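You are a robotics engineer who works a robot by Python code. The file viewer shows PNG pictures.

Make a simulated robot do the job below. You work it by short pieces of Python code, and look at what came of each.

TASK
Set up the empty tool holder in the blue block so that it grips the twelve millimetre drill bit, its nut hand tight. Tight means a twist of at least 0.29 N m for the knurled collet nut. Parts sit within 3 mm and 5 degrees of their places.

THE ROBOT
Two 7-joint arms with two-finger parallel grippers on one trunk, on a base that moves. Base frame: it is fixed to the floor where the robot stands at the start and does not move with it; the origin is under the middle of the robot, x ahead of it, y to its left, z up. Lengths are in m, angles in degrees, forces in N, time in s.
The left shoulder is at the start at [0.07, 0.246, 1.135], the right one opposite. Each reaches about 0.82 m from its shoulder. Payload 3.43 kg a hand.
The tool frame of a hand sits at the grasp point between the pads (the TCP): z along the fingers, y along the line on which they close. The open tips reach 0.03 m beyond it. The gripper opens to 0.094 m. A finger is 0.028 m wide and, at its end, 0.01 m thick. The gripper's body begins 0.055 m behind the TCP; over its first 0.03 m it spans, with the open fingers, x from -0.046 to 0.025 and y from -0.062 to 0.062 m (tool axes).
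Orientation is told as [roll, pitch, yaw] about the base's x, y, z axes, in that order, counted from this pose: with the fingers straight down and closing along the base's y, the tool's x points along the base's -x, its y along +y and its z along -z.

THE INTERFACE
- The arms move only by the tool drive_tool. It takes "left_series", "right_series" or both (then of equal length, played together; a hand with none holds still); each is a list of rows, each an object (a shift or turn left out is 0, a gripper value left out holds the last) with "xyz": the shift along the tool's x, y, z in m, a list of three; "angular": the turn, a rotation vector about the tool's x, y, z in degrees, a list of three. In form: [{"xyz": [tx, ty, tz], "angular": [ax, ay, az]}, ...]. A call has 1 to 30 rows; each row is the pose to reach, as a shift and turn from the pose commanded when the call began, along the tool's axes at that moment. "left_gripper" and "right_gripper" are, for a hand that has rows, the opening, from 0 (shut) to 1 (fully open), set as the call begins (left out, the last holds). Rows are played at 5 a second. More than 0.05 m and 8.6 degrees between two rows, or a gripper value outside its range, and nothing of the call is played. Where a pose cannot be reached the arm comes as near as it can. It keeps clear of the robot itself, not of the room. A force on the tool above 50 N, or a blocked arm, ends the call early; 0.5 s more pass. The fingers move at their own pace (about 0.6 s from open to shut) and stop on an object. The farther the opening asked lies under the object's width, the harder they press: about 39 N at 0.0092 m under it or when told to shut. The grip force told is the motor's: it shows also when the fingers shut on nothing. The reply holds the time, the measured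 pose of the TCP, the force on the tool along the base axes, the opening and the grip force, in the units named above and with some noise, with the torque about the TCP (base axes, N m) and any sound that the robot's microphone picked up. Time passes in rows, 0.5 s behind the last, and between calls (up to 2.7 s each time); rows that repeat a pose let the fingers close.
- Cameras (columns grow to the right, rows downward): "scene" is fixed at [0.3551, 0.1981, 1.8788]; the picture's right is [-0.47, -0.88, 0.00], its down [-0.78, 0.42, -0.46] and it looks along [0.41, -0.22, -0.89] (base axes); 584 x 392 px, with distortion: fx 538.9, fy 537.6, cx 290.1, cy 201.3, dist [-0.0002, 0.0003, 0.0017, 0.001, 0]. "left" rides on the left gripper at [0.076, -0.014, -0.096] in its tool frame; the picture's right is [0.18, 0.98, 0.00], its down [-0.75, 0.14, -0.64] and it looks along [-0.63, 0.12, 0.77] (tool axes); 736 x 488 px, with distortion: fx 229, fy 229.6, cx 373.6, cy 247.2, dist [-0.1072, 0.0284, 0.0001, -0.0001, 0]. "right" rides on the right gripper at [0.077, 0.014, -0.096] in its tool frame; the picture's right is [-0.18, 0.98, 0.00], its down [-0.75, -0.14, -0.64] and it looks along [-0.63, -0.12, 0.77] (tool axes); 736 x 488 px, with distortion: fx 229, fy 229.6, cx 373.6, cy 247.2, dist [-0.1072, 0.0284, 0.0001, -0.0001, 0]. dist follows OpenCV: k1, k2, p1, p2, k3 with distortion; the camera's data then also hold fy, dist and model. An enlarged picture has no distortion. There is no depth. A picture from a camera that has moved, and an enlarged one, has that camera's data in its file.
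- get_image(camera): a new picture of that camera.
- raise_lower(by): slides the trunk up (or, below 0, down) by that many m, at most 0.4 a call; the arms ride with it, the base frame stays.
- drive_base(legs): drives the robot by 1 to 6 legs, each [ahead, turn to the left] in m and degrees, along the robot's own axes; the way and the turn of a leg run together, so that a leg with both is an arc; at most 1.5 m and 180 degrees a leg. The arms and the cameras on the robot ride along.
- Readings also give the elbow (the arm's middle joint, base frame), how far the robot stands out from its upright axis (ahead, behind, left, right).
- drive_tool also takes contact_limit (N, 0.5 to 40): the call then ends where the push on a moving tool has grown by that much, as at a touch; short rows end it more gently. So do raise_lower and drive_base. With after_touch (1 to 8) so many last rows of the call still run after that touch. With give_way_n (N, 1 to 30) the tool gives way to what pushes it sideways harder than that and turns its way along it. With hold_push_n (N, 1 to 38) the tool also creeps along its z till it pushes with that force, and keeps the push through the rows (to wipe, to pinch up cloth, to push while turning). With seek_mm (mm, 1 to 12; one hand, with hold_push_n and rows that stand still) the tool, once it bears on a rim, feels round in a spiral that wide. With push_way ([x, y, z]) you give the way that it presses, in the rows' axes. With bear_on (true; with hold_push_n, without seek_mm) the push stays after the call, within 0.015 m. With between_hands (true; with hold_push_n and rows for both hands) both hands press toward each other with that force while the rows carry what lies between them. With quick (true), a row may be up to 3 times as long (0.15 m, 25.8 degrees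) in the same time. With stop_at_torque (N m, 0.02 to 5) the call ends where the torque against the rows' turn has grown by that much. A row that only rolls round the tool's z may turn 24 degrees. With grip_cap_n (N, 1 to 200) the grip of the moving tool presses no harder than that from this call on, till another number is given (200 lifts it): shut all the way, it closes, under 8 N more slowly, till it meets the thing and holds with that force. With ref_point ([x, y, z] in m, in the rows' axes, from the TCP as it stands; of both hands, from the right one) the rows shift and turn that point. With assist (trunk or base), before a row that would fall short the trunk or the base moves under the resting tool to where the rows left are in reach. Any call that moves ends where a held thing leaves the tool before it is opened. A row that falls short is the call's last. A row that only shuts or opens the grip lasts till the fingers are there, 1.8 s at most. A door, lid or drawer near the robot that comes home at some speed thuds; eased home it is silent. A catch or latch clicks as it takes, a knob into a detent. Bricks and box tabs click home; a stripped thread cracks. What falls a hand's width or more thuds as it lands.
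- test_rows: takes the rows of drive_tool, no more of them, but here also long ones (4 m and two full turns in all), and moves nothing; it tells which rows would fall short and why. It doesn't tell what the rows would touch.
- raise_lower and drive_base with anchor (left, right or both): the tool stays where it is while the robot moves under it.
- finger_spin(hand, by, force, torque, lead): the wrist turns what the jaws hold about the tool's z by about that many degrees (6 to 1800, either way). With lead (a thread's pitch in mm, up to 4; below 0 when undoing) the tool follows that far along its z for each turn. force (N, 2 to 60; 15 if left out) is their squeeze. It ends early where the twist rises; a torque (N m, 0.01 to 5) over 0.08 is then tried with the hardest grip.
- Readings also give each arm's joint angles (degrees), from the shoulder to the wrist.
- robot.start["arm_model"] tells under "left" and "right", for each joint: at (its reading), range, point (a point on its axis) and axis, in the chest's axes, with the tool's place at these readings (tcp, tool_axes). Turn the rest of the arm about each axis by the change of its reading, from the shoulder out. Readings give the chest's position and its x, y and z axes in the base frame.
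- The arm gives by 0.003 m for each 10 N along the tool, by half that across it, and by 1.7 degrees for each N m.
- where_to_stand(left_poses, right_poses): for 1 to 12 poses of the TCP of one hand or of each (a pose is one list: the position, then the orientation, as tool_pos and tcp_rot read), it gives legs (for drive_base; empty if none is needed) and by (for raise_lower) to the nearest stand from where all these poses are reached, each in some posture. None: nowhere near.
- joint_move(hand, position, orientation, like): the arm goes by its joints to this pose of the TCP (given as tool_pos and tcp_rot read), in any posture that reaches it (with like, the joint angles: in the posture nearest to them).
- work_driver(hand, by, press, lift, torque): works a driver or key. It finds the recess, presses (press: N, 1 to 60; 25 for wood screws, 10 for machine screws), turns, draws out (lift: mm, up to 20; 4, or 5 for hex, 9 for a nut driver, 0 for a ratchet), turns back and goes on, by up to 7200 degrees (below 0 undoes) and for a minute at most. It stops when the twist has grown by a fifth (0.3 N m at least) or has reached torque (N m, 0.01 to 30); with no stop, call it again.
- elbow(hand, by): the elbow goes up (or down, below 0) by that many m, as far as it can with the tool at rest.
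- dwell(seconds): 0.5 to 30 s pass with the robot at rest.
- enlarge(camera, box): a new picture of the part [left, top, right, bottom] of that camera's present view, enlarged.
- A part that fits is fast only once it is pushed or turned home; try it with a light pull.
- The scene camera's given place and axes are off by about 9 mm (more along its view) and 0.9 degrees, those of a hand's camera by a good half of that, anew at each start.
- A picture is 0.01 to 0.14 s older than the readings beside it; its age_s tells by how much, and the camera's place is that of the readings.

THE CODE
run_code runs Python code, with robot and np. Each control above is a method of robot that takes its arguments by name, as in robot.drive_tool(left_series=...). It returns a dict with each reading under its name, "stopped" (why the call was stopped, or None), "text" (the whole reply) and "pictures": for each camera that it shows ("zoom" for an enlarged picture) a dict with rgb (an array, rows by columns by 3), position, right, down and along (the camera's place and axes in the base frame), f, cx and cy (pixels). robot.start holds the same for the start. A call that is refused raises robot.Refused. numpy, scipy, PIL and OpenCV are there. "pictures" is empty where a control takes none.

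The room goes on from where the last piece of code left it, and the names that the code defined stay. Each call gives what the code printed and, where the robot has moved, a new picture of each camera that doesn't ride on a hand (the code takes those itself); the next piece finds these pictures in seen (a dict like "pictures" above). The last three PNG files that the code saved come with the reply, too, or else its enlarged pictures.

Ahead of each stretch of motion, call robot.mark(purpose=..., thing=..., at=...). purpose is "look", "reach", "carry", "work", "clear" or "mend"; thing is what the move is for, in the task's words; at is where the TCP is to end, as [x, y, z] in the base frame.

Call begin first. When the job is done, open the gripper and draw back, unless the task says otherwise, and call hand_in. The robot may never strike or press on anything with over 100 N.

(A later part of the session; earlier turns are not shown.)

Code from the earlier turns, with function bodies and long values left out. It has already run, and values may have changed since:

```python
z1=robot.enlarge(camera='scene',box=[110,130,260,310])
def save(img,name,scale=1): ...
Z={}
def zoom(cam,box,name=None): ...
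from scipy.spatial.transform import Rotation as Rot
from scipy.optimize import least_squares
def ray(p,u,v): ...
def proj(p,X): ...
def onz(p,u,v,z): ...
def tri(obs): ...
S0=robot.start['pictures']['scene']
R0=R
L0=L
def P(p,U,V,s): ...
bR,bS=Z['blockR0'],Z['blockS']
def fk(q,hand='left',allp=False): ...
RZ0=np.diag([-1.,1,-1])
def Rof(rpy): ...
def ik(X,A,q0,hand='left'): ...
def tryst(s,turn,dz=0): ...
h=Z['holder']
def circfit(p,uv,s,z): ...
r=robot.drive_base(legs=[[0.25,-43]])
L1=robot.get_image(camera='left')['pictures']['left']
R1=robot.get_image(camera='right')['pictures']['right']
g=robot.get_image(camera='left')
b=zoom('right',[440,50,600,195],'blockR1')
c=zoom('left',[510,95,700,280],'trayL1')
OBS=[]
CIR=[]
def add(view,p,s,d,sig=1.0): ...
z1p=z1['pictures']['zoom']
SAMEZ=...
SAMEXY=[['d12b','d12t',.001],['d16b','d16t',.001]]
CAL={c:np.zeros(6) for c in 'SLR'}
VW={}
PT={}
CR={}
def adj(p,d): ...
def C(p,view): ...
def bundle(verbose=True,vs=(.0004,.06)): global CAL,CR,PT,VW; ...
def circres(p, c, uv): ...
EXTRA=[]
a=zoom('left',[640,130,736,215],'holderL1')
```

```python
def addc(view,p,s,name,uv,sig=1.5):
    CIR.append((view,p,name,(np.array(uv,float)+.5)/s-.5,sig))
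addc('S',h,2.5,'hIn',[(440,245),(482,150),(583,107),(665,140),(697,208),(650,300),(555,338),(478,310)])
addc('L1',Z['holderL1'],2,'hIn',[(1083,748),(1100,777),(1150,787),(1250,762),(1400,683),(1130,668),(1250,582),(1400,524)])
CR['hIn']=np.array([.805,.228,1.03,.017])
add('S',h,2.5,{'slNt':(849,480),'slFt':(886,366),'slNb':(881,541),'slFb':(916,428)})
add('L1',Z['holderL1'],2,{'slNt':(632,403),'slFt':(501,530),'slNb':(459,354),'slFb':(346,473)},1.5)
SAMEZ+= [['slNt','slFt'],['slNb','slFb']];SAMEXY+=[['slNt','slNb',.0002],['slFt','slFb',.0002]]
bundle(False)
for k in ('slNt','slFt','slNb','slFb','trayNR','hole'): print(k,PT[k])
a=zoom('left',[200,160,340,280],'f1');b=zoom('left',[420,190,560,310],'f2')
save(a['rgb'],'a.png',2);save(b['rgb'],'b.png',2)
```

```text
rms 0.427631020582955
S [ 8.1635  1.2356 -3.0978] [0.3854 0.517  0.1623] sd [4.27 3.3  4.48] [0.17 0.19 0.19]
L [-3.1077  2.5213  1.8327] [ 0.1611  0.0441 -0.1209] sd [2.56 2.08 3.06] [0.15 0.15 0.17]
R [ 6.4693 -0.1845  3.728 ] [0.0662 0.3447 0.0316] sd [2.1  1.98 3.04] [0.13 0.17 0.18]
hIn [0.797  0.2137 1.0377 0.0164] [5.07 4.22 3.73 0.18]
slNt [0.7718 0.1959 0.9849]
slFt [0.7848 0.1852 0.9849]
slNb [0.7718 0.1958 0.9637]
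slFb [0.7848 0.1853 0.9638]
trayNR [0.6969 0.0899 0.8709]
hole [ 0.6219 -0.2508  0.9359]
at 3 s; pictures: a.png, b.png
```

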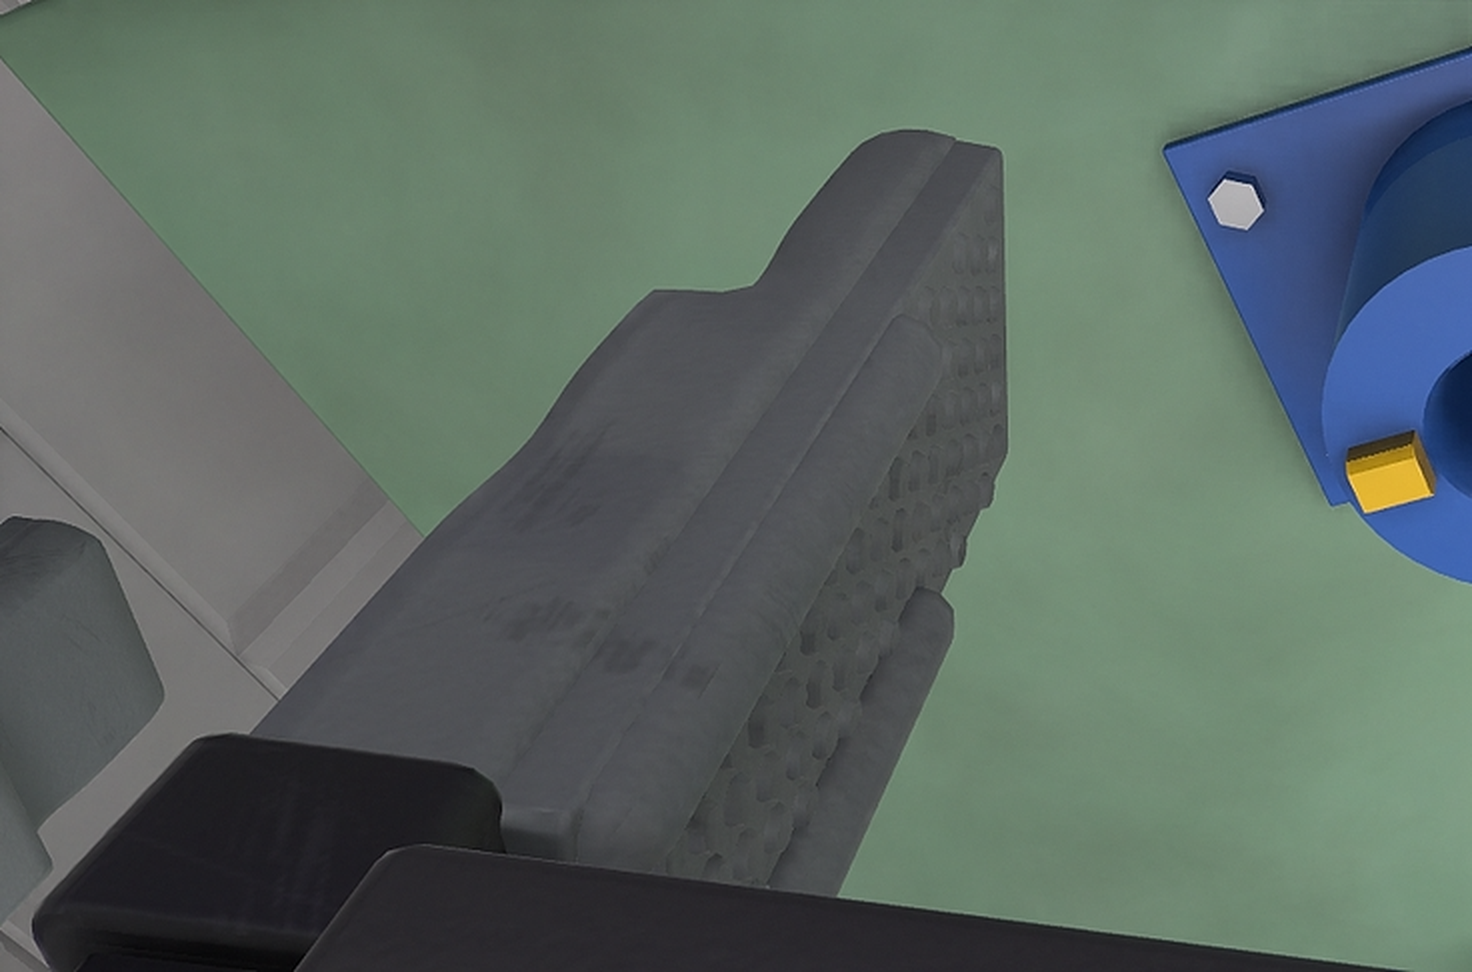

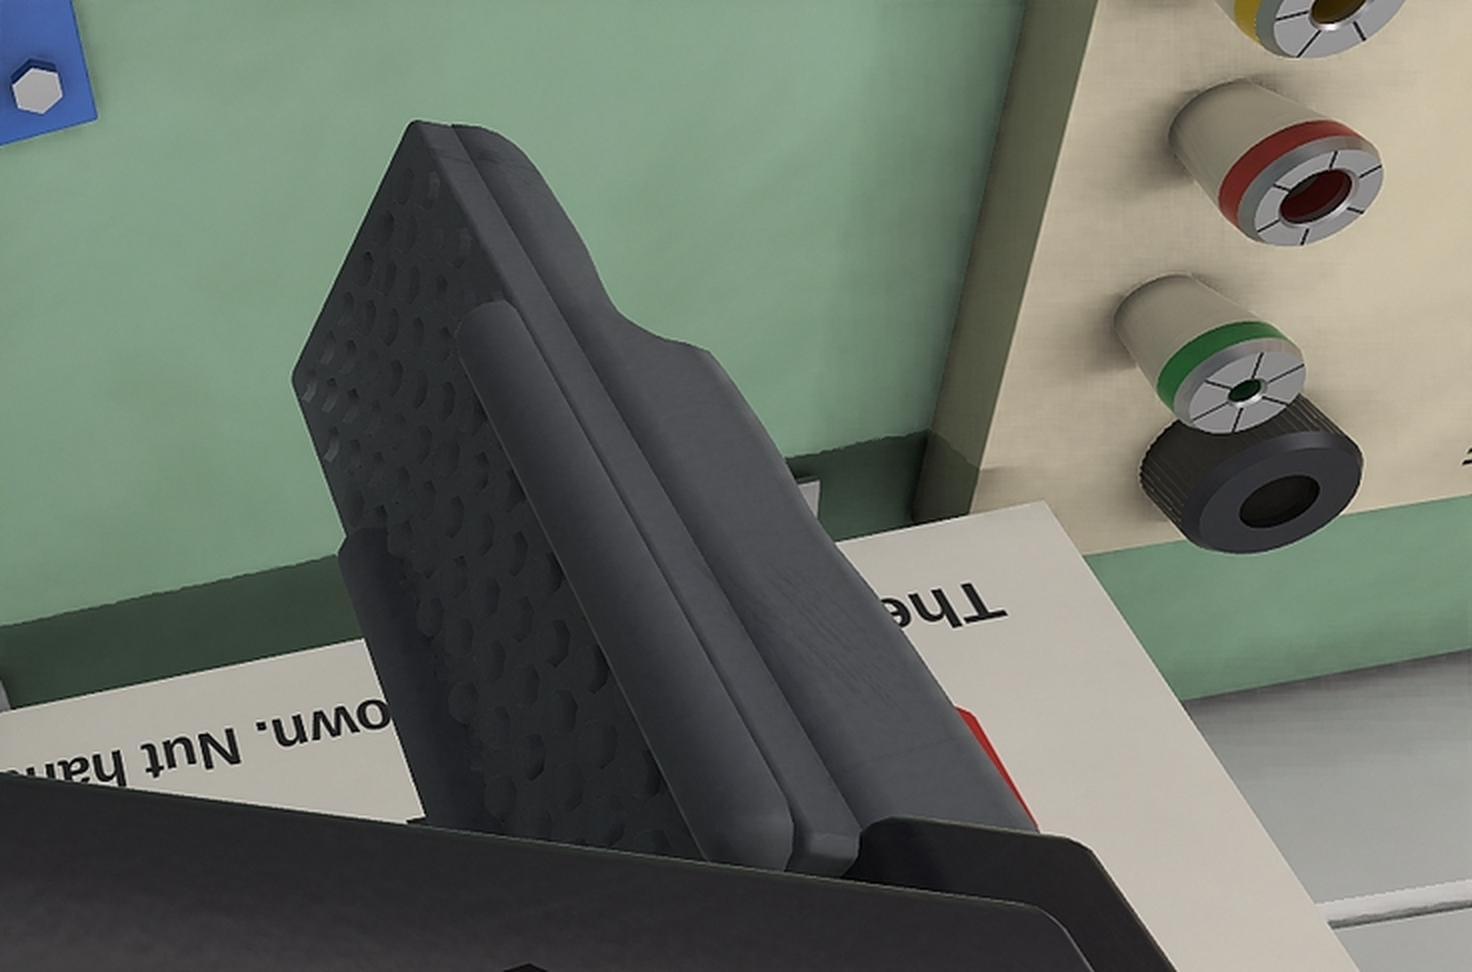

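```python
def camtool(p,pos,rpy):
    A=Rof(rpy);return A.T@(p['position']-np.array(pos)),A.T@np.array([p['right'],p['down'],p['along']]).T
for p,rr in ((L0,robot.start),(L1,r)):
    print(*camtool(p,rr['left_tool_pos'],rr['left_tcp_rot']))
for p,rr in ((R0,robot.start),(R1,r)):
    print(*camtool(p,rr['right_tool_pos'],rr['right_tcp_rot']))
bundle(False);bundle(False)
HIST=[(L0,robot.start),(L1,r)]
def nominal():
    ts=[camtool(p,rr['left_tool_pos'],rr['left_tcp_rot']) for p,rr in HIST]
    return np.mean([t[0] for t in ts],0),Rot.from_matrix([t[1] for t in ts]).mean().as_matrix()
def intool(p,cal=None):
    t,M=nominal();q=dict(p);q['position']=t;q['right'],q['down'],q['along']=M.T
    return adj(q,CAL['L'] if cal is None else cal)
for cal in (np.zeros(6),None):
  for nm,u,v in (('f1',1002,148),('f1',1008,460),('f2',413,119),('f2',291,380)):
    print(nm,onz(*P(intool(Z[nm],cal),u,v,2),.03))
```

```text
[ 0.0765 -0.0153 -0.0975] [[ 0.1832 -0.7538 -0.631 ]
 [ 0.9831  0.141   0.117 ]
 [ 0.0007 -0.6418  0.7669]]
[ 0.078  -0.0143 -0.0978] [[ 0.1859 -0.7531 -0.6311]
 [ 0.9826  0.1423  0.1197]
 [-0.0004 -0.6423  0.7664]]
[ 0.0775  0.0155 -0.0976] [[-0.1843 -0.7525 -0.6322]
 [ 0.9829 -0.1415 -0.1181]
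 [-0.0005 -0.6433  0.7657]]
[ 0.0793  0.0134 -0.0949] [[-0.1848 -0.7533 -0.6312]
 [ 0.9828 -0.1417 -0.1185]
 [-0.0001 -0.6422  0.7666]]
rms 0.42763102068741166
S [ 8.1635  1.2356 -3.0978] [0.3854 0.517  0.1623] sd [4.27 3.3  4.48] [0.17 0.19 0.19]
L [-3.1077  2.5213  1.8327] [ 0.1611  0.0441 -0.1209] sd [2.56 2.08 3.06] [0.15 0.15 0.17]
R [ 6.4693 -0.1845  3.728 ] [0.0662 0.3447 0.0316] sd [2.1  1.98 3.04] [0.13 0.17 0.18]
hIn [0.797  0.2137 1.0377 0.0164] [5.07 4.22 3.73 0.18]
rms 0.42763102086601346
S [ 8.1635  1.2356 -3.0978] [0.3854 0.517  0.1623] sd [4.27 3.3  4.48] [0.17 0.19 0.19]
L [-3.1077  2.5213  1.8327] [ 0.1611  0.0441 -0.1209] sd [2.56 2.08 3.06] [0.15 0.15 0.17]
R [ 6.4693 -0.1845  3.728 ] [0.0662 0.3447 0.0316] sd [2.1  1.98 3.04] [0.13 0.17 0.18]
hIn [0.797  0.2137 1.0377 0.0164] [5.07 4.22 3.73 0.18]
f1 [ 0.0186 -0.0475  0.03  ]
f1 [-0.0093 -0.0477  0.03  ]
f2 [0.018  0.0476 0.03  ]
f2 [-0.0095  0.0475  0.03  ]
f1 [ 0.0152 -0.0501  0.03  ]
f1 [-0.0127 -0.0501  0.03  ]
f2 [0.0148 0.045  0.03  ]
f2 [-0.0126  0.045   0.03  ]
at 3 s; pictures: none, as the robot has not moved
```

```python
TN=np.array([0.0764,-0.0143,-0.0964]);MN=nominal()[1]
def nominal(): return TN,MN
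def fing(cal,vw,al):
    X=np.array([onz(*P(intool(Z[nm],cal['L']),u,v,2),.03) for nm,u,v in (('f1',1002,148),('f1',1008,460),('f2',413,119),('f2',291,380))])
    return np.array([X[:,0].mean()/.0004,X[:,1].mean()/.0003,((X[2,1]+X[3,1]-X[0,1]-X[1,1])/2-.094)/.001,(X[0,0]+X[1,0]-X[2,0]-X[3,0])/2/.0004])
EXTRA=[fing];bundle(False);print(PT['hole'],PT['slNt'])
def toolpose(p):
    M=np.array([p['right'],p['down'],p['along']],float).T;U,_,Vt=np.linalg.svd(M);A=U@Vt@MN.T
    return p['position']-A@TN,A
def rpy(A): return Rot.from_matrix(A@RZ0).as_euler('xyz',degrees=True)
def now(): return toolpose(robot.get_image(camera='left')['pictures']['left'])
def path(ways,cur=None,v=.04,w=7.5,blend=.03,ramp=3,yaw0=None):
    """ways: [x,y,z,yaw]; corners rounded, eased ends; returns rows"""
    X0,A0=cur if cur is not None else now();e=rpy(A0)
    y0=e[2] if yaw0 is None else e[2]+360*np.round((yaw0-e[2])/360)
    W=np.array([np.r_[X0,y0]]+[list(a) for a in ways],float);pts=[W[0]]
    for i in range(1,len(W)-1):
        a,b=W[i-1]-W[i],W[i+1]-W[i];bl=blend[i-1] if np.ndim(blend) else blend
        pa=W[i]+a*min(.5,bl/np.linalg.norm(a[:3]));pb=W[i]+b*min(.5,bl/np.linalg.norm(b[:3]))
        for t in np.linspace(0,1,12): pts.append((1-t)**2*pa+2*t*(1-t)*W[i]+t*t*pb)
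    pts=np.array(pts+[W[-1]]);d=np.diff(pts,axis=0)
    s=np.r_[0,np.cumsum(np.maximum(np.linalg.norm(d[:,:3],axis=1)/v,np.abs(d[:,3])/w)+1e-9)]
    for N in range(1,80):
        sp=np.minimum(1,np.minimum(np.arange(1,N+1),np.arange(N,0,-1))/ramp)
        if sp.sum()>=s[-1]: break
    ss=np.cumsum(sp)/sp.sum()*s[-1];rows=[]
    for a in ss:
        q=np.array([np.interp(a,s,pts[:,j]) for j in range(4)]);k=1-a/s[-1]
        rows.append({'xyz':(A0.T@(q[:3]-X0)).tolist(),'angular':np.degrees(Rot.from_matrix(A0.T@Rof([e[0]*k,e[1]*k,q[3]])).as_rotvec()).tolist()})
    return rows
def rep(r):
    print('stopped:',r['stopped'])
    for l in r['text'].split('\n'):
        if not l.startswith(('right_','trunk','stands','chest axes','robot x')): print(l)
    X,A=now();print('cam-based',X,rpy(A))
print(now()[0],rpy(now()[1]))
rows=path([[CR['hIn'][0],CR['hIn'][1],1.095,72]]);print(len(rows));print(robot.test_rows(left_series=rows)['text'])
```

```text
rms 0.431736534901855
S [ 5.6502 -0.0916 -5.3577] [0.3981 0.4928 0.1622] sd [3.03 2.54 2.95] [0.16 0.17 0.12]
L [-1.1579  3.5322  2.775 ] [ 0.1563  0.0486 -0.1237] sd [0.41 0.54 1.37] [0.15 0.11 0.11]
R [7.9238 0.3798 4.6895] [0.0544 0.3519 0.0354] sd [1.02 1.22 1.55] [0.12 0.13 0.12]
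hIn [0.8008 0.2162 1.0365 0.0164] [2.19 1.74 1.73 0.16]
[ 0.6249 -0.2504  0.9341] [0.7755 0.1983 0.9834]
[ 0.5125 -0.1637  1.2019] [  0.0345   0.0842 -42.9215]
18
left hand would fall short: row 7, 8, 9, 10, 11, 12, 13, 14, 15, 16, 17, 18 (row 7: joint 1, 6 at its end (1 is at the shoulder); short by 0.026 m and 6.0 degrees; another posture of the arm reaches the last pose; with assist the robot looks for a place from which the rows are in reach)
at 3 s; pictures: scene
```

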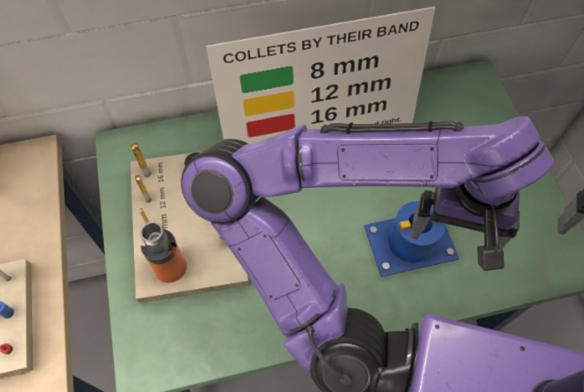

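```python
for via in ([0.72,-0.14,1.12,0],[0.76,-0.12,1.10,10]):
  for yw in (72,85):
    rows=path([via,[CR['hIn'][0],CR['hIn'][1],1.095,yw]],blend=.2);print(via,yw,len(rows));print(robot.test_rows(left_series=rows)['text'])
```

```text
[0.72, -0.14, 1.12, 0] 72 18
every row is in reach
[0.72, -0.14, 1.12, 0] 85 20
every row is in reach
[0.76, -0.12, 1.1, 10] 72 18
every row is in reach
[0.76, -0.12, 1.1, 10] 85 20
every row is in reach
at 3 s; pictures: scene
```

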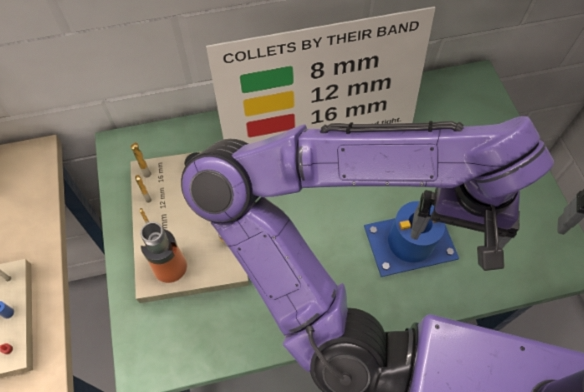

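```python
robot.mark(purpose='reach',thing='tool holder',at=[0.801,0.216,1.02])
rows=path([[0.74,-0.13,1.11,5],[CR['hIn'][0],CR['hIn'][1],1.09,80]],blend=.2)
r=robot.drive_tool(left_series=rows,left_gripper=0.7);rep(r)
L2=robot.get_image(camera='left')['pictures']['left'];HIST.append((L2,r));save(L2['rgb'],'l.png',2)
```

```text
stopped: None
time: 7.2
left_tool_pos: [0.8026, 0.2154, 1.0878]
left_tcp_rot: [0.0, 0.2, 80.0]
left_ft_force: [-0.1, 1.1, 0.8]
left_moment: [0.05, 0.0, 0.02]
left_width: 0.066
left_gripper_force: 0.0
left_joint angles: [91.5, 125.5, 112.1, 107.7, 37.1, 147.2, -133.3]
left_elbow: [0.514, 0.327, 1.1434]
left joints allow a turn about the tool's z of: [50.0, -320.0]
chest position: [0.2284, -0.0895, 1.1385]
cam-based [0.8026 0.216  1.088 ] [-0.1466  0.1498 79.9573]
at 7 s; pictures: scene, l.png
```

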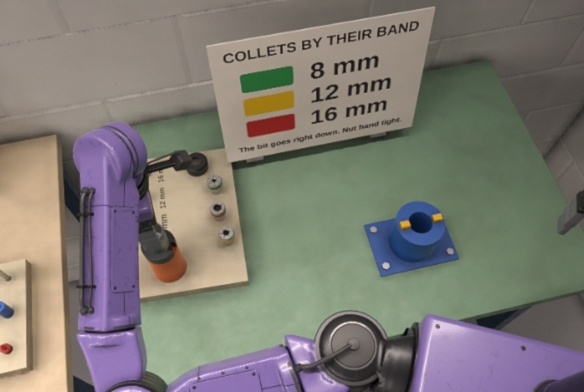

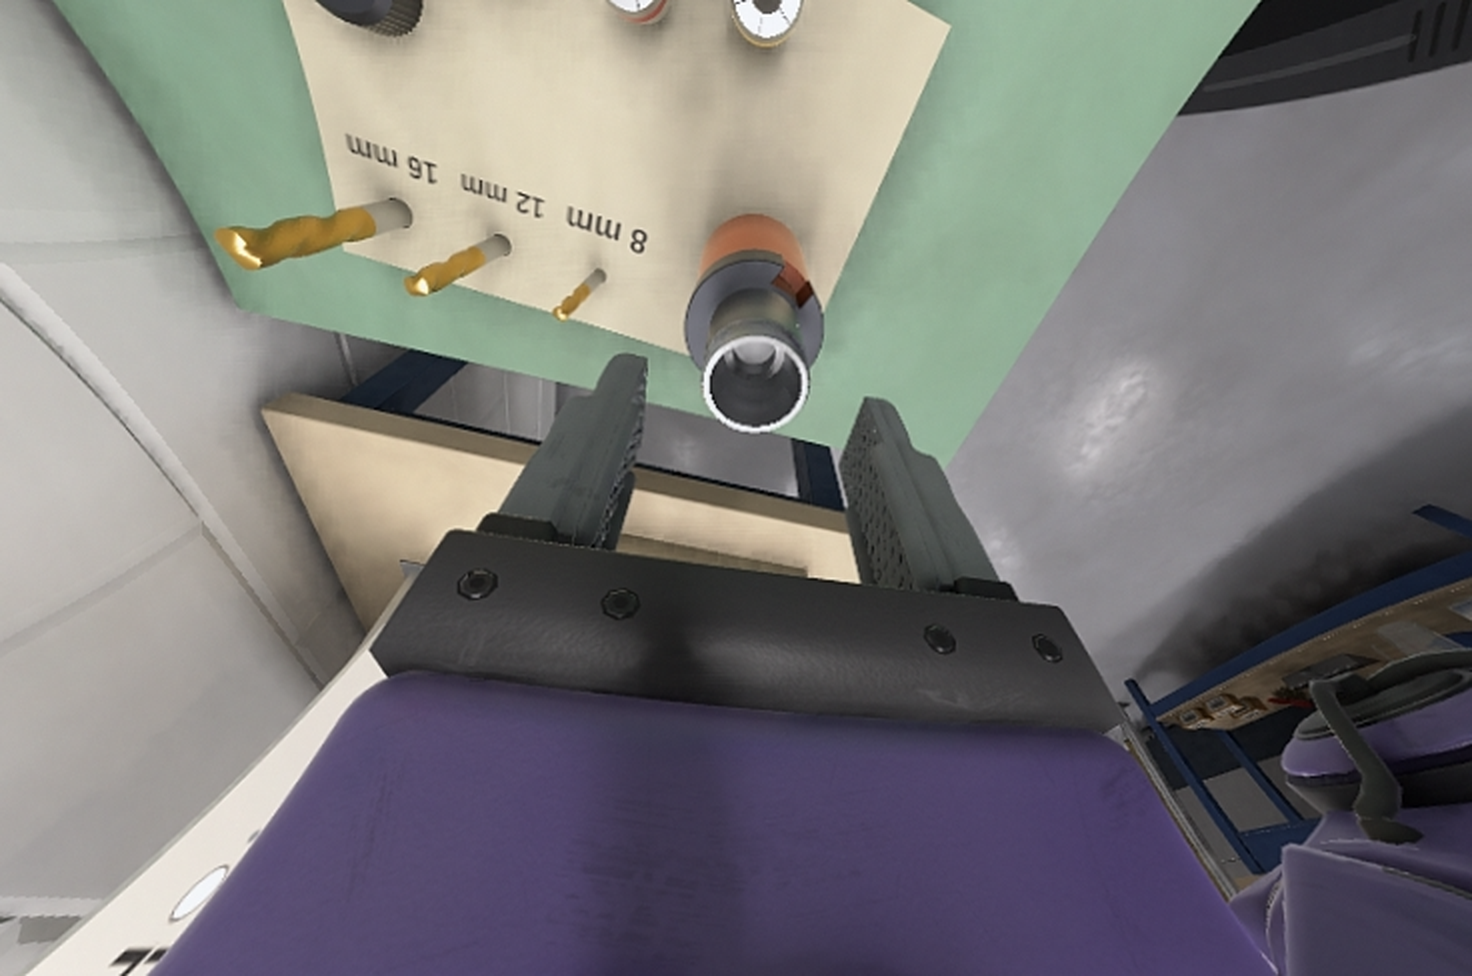

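```python
a=zoom('left',[300,105,460,225],'holderL2');b=zoom('left',[100,60,330,175],'drillsL2');c=zoom('left',[350,0,490,60],'colL2')
save(a['rgb'],'a.png',2);save(b['rgb'],'b.png',2);save(c['rgb'],'c.png',2)
print(L2['position'],a['position'])
for k in ('slNt','slFt','slNb','slFb'): print(k,proj(C(a,'L2'),PT[k])*2)
for k in ('d12b','d16b','d12t','d16t','d8t','trayFL','tblFL'): print(k,proj(C(b,'L2'),PT[k])*2)
for k in ('yel','trayNR'): print(k,proj(C(c,'L2'),PT[k])*2)
```

```text
[0.8032 0.1386 1.1846] [0.8032 0.1386 1.1846]
slNt [[946.5856 358.6457]]
slFt [[833.0984 249.2276]]
slNb [[926.5404 305.6521]]
slFb [[821.8261 204.5331]]
d12b [[985.5695 528.0985]]
d16b [[650.0977 407.1986]]
d12t [[713.714  645.9676]]
d16t [[112.648  507.7399]]
d8t [[1176.6063  751.7485]]
trayFL [[474.6686 519.2502]]
tblFL [[126.1728 692.156 ]]
yel [[351.834 107.157]]
trayNR [[1329.6488  272.525 ]]
at 7 s; pictures: a.png, b.png, c.png
```

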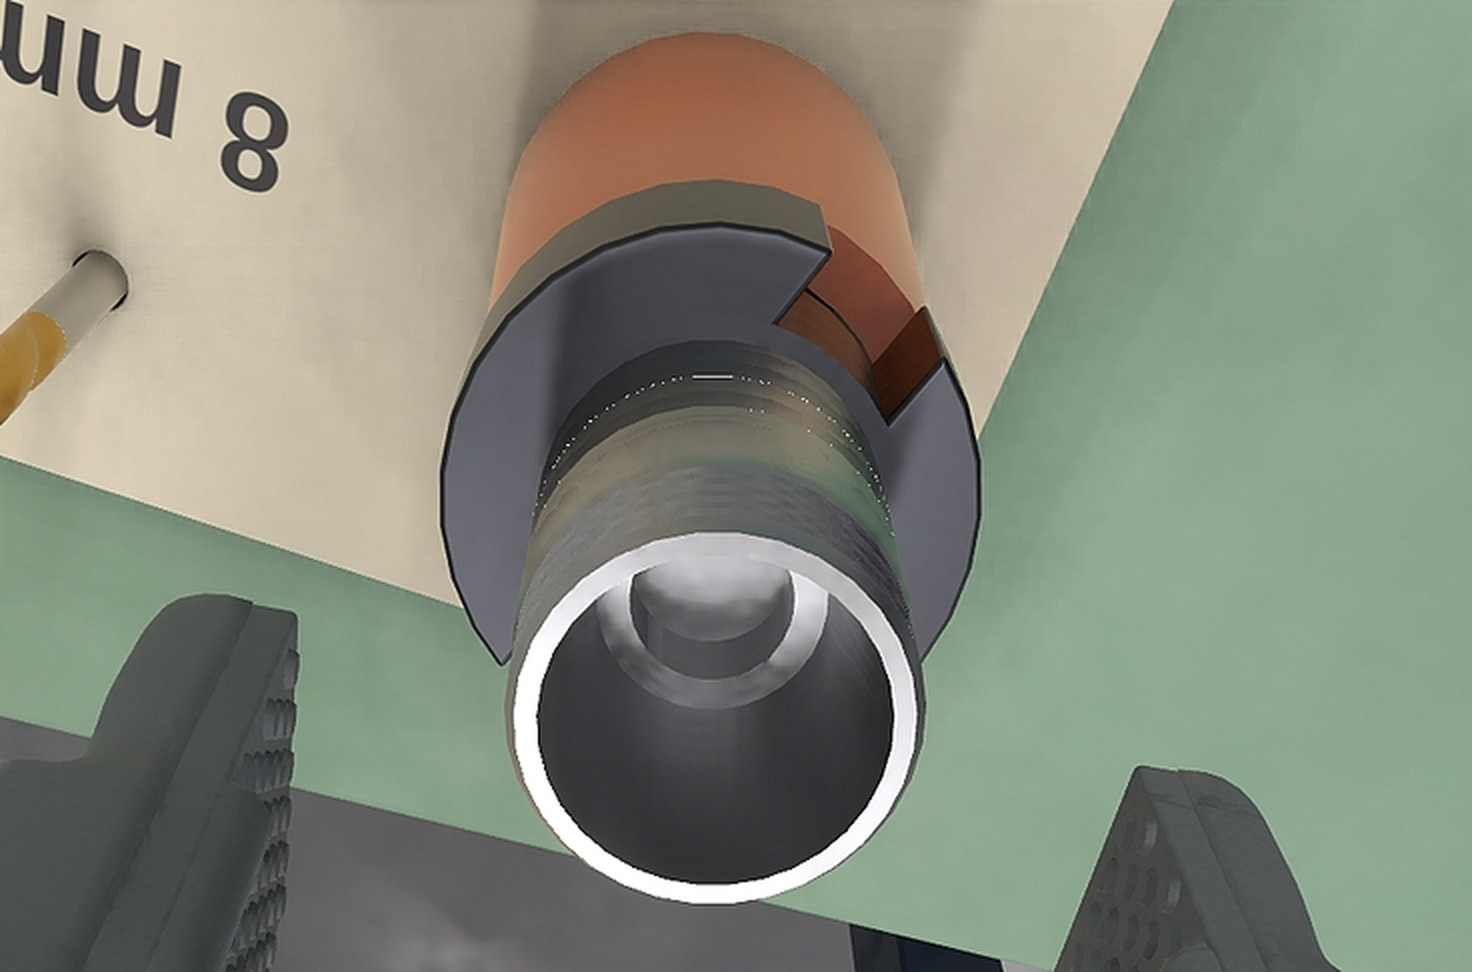

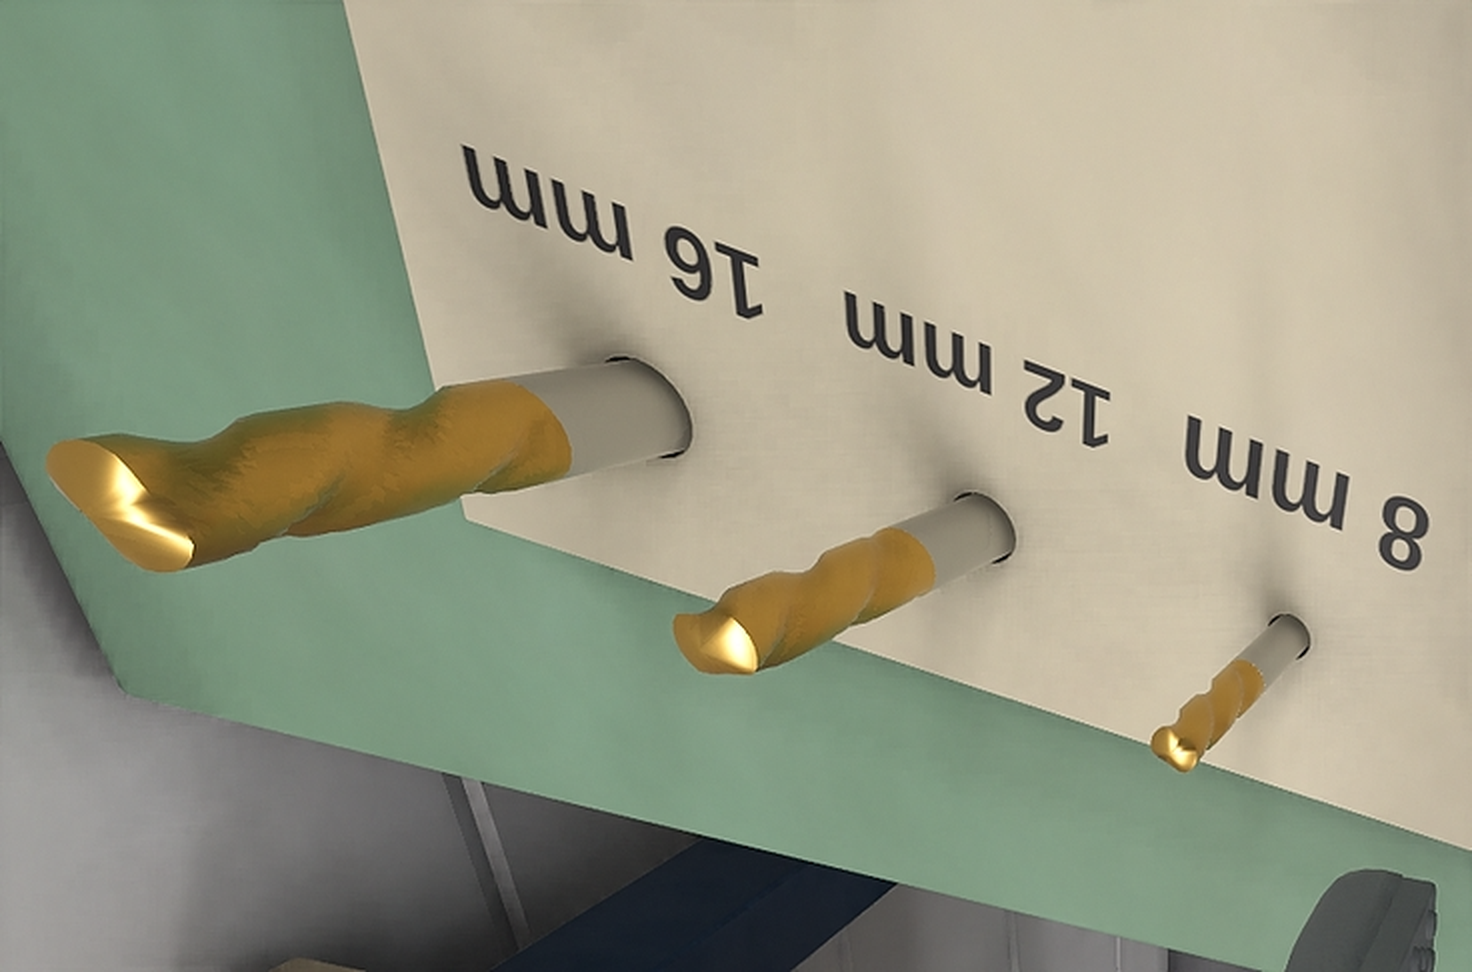

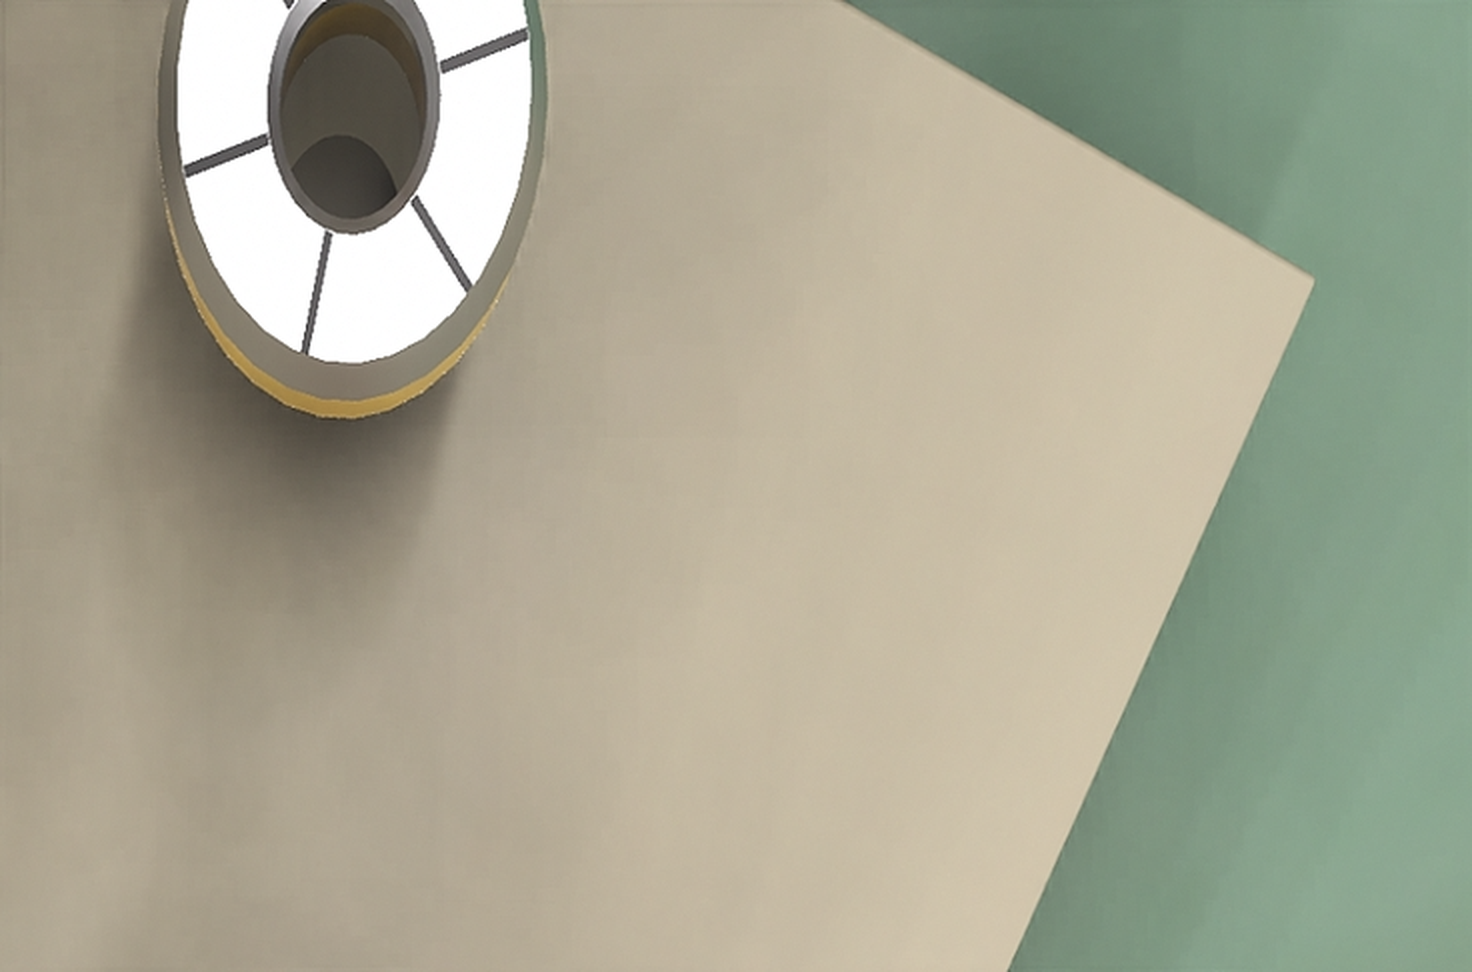

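```python
add('L2',Z['holderL2'],2,{'slNt':(945,359),'slFt':(832,251),'slNb':(925,307),'slFb':(822,205)},1)
addc('L2',Z['holderL2'],2,'hIn',[(538,720),(572,628),(640,572),(800,578),(865,636),(894,720),(860,818),(715,885),(580,826)])
add('L2',Z['drillsL2'],2,{'d12b':(983,528,2),'d16b':(648,407,2),'d12t':(714,645,3),'d16t':(115,505,3),'d8t':(1175,749,3),'trayFL':(467,520),'tblFL':(123,695,2)},1)
add('L2',Z['colL2'],2,{'yel':(354,104),'trayNR':(1316,280)},2.5)
bundle(True,vs=(.0007,.07))
hc=C(Z['holderL2'],'L2')
for z in (.99,.995,1.0): print('ledge out',z,circfit(hc,[(597,600),(620,665),(712,709),(800,670),(829,598)],2,z),'in',circfit(hc,[(631,595),(650,648),(712,679),(775,650),(795,595)],2,z))
for z in (.975,.98,.985): print('floor',z,circfit(hc,[(636,590),(665,626),(712,641),(760,626),(790,585)],2,z))
print('flange',circfit(hc,[(441,480),(480,352),(590,252),(720,222),(832,251),(945,359),(981,500),(950,620),(501,665),(455,585)],2,PT['slNt'][2]))
print('rim',circfit(hc,[(514,720),(715,532),(917,720),(715,904),(570,590),(860,850)],2,CR['hIn'][2]))
m=(PT['slNt']+PT['slFt'])/2;d=CR['hIn'][:2]-m[:2];print('slot',np.degrees(np.arctan2(d[1],d[0])))
d=onz(*P(hc,501,665,2),PT['slNt'][2])-onz(*P(hc,832,251,2),PT['slNt'][2]);print('slot',np.degrees(np.arctan2(d[1],d[0])))
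d=PT['keyL']-PT['keyR'];print('key',np.degrees(np.arctan2(d[1],d[0])));d=PT['boltNL']-PT['boltNR'];print('plate',np.degrees(np.arctan2(d[1],d[0])))
print('hole',circfit(C(Z['blockL1'],'L1'),[(604,697),(640,620),(730,587),(820,617),(850,750),(740,813),(660,790)],2,PT['hole'][2]))
print('blk',circfit(C(Z['blockL1'],'L1'),[(471,690),(540,535),(730,457),(900,510),(996,700),(920,850),(740,917),(580,873)],2,PT['hole'][2]))
```

```text
rms 0.4219092335037022
S [ 6.373   1.2618 -6.4326] [0.49   0.4556 0.1477] sd [2.26 2.15 1.87] [0.12 0.12 0.09]
L [-1.168   3.3024  2.4168] [ 0.0588  0.0564 -0.1272] sd [0.38 0.45 1.07] [0.09 0.09 0.09]
R [7.7427 0.4284 4.3276] [-0.0076  0.3359  0.0153] sd [1.17 1.31 1.36] [0.12 0.13 0.11]
L0 [0.17 0.13 0.11] [-0.015  0.034  0.011]
L1 [-0.26 -0.16 -0.15] [ 0.029 -0.05  -0.014]
L2 [-0.03 -0.05 -0.06] [-0.005  0.015  0.002]
R0 [-0.02 -0.5   0.41] [ 0.036 -0.018 -0.014]
R1 [ 0.28  0.53 -0.33] [-0.036  0.03   0.014]
boltFL [ 0.6839 -0.1939  0.8487] [1.  0.8 1.6]
boltFR [ 0.6473 -0.3291  0.8487] [1.2 1.  1.6]
boltNL [ 0.6029 -0.1724  0.8487] [0.9 0.7 1.6]
boltNR [ 0.5666 -0.3076  0.8487] [1.  0.9 1.6]
cornFL [ 0.7045 -0.1841  0.8424] [1.  0.8 1.6]
cornFR [ 0.661  -0.3478  0.8424] [1.1 1.  1.6]
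cornNL [ 0.5899 -0.1537  0.8424] [0.8 0.7 1.6]
cornNR [ 0.5462 -0.3171  0.8424] [1.  0.9 1.6]
d12b [0.9634 0.1989 0.8683] [1.4 1.2 1.5]
d12t [0.9632 0.1987 0.965 ] [1.5 1.2 2. ]
d16b [1.0243 0.178  0.8683] [1.5 1.2 1.5]
d16t [1.0243 0.1778 0.9821] [1.7 1.2 1.8]
d8t [0.9012 0.2191 0.9486] [1.7 1.4 2.7]
grn [0.9178 0.0613 0.909 ] [1.2 1.  1.4]
hole [ 0.625  -0.2506  0.9345] [1.1 0.9 1.7]
keyL [ 0.6346 -0.2187  0.9436] [1.1 0.8 1.6]
keyR [ 0.6175 -0.2829  0.9436] [1.1 0.9 1.6]
nut [0.9893 0.0742 0.8943] [1.6 1.1 2. ]
red [0.8558 0.0819 0.909 ] [1.  0.9 1.4]
signBL [0.953  0.0138 0.893 ] [1.6 1.  2. ]
signBR [ 0.8452 -0.3895  0.893 ] [2.2 1.7 2. ]
signTL [ 1.0076 -0.0006  1.1851] [1.9 1.2 1.4]
signTR [ 0.9006 -0.4068  1.1851] [1.9 1.4 1.4]
slFb [0.7886 0.1877 0.9623] [0.7 0.8 1.3]
slFt [0.7887 0.1877 0.9835] [0.7 0.8 1.3]
slNb [0.7756 0.1983 0.9622] [0.7 0.8 1.3]
slNt [0.7756 0.1983 0.9835] [0.7 0.8 1.3]
tblFL [1.2088 0.2439 0.8394] [3.  1.7 2.5]
tblNL [0.6084 0.3965 0.8394] [2.7 2.7 2.5]
tblNR [ 0.3586 -0.5553  0.8394] [1.4 2.5 2.5]
trayFL [1.0734 0.1987 0.8683] [1.7 1.3 1.5]
trayNL [0.7713 0.3001 0.8683] [1.1 1.2 1.5]
trayNR [0.701  0.0922 0.8683] [0.8 0.7 1.5]
yel [0.7971 0.0901 0.909 ] [0.8 0.8 1.4]
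hIn [0.8009 0.2164 1.0366 0.0164] [0.74 0.87 1.2  0.1 ]
ledge out 0.99 (array([0.8005, 0.2233]), np.float64(0.0268), np.float64(1e-05)) in (array([0.8004, 0.2233]), np.float64(0.0189), np.float64(8e-05))
ledge out 0.995 (array([0.8006, 0.2212]), np.float64(0.0261), np.float64(1e-05)) in (array([0.8005, 0.2212]), np.float64(0.0184), np.float64(8e-05))
ledge out 1.0 (array([0.8007, 0.2191]), np.float64(0.0254), np.float64(1e-05)) in (array([0.8006, 0.2191]), np.float64(0.0179), np.float64(8e-05))
floor 0.975 (array([0.8003, 0.2246]), np.float64(0.02), np.float64(3e-05))
floor 0.98 (array([0.8004, 0.2227]), np.float64(0.0195), np.float64(3e-05))
floor 0.985 (array([0.8005, 0.2207]), np.float64(0.0191), np.float64(3e-05))
flange (array([0.8009, 0.2163]), np.float64(0.0623), np.float64(9e-05))
rim (array([0.8008, 0.2165]), np.float64(0.0373), np.float64(9e-05))
slot 51.33324589915999
slot 51.34423455285493
key 75.1404394817005
plate 75.000953750382
hole (array([ 0.6249, -0.2507]), np.float64(0.0471), np.float64(0.0001))
blk (array([ 0.6251, -0.2507]), np.float64(0.0955), np.float64(0.00035))
at 7 s; pictures: none, as the robot has not moved
```

```python
def nowv(view):
    return toolpose(adj(robot.get_image(camera='left')['pictures']['left'],VW[view]))
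rows=path([[0.8009,0.2164,1.019,80]],cur=nowv('L2'),v=.02,ramp=2)
r=robot.drive_tool(left_series=rows);rep(r)
if r['stopped'] is None:
    a=zoom('left',[280,150,470,310],'holderL3');HIST.append((a,r))
    r=robot.drive_tool(left_series=[{}],left_gripper=0.0);rep(r)
    b=zoom('left',[280,150,470,310],'holderL4');HIST.append((b,r))
    save(a['rgb'],'a.png',2);save(b['rgb'],'b.png',2)
```

```text
stopped: None
time: 8.5
left_tool_pos: [0.7987, 0.216, 1.0185]
left_tcp_rot: [0.0, 0.1, 79.9]
left_ft_force: [-0.4, 0.3, -0.2]
left_moment: [-0.04, -0.05, -0.02]
left_width: 0.066
left_gripper_force: 0.1
left_joint angles: [101.8, 129.4, 96.7, 112.6, 37.3, 137.0, -126.2]
left_elbow: [0.4967, 0.3288, 1.1091]
left joints allow a turn about the tool's z of: [60.0, -320.0]
chest position: [0.2287, -0.0893, 1.1385]
cam-based [0.798  0.2158 1.0197] [-0.0579  0.0603 79.7347]
stopped: None
time: 9.7
left_tool_pos: [0.8003, 0.2158, 1.0201]
left_tcp_rot: [0.0, 0.0, 79.9]
left_ft_force: [-1.0, 0.2, 0.5]
left_mean force: [0.07, 0.69, 0.43]
left_moment: [0.03, -0.16, -0.02]
left_width: 0.0396
left_gripper_force: 39.3
left_joint angles: [101.5, 129.2, 96.9, 112.4, 37.3, 137.2, -126.3]
left_elbow: [0.497, 0.329, 1.1072]
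left joints allow a turn about the tool's z of: [60.0, -320.0]
chest position: [0.2286, -0.0894, 1.1385]
cam-based [0.7998 0.2161 1.02  ] [ 0.1444 -0.1028 79.8337]
at 10 s; pictures: scene, a.png, b.png
```

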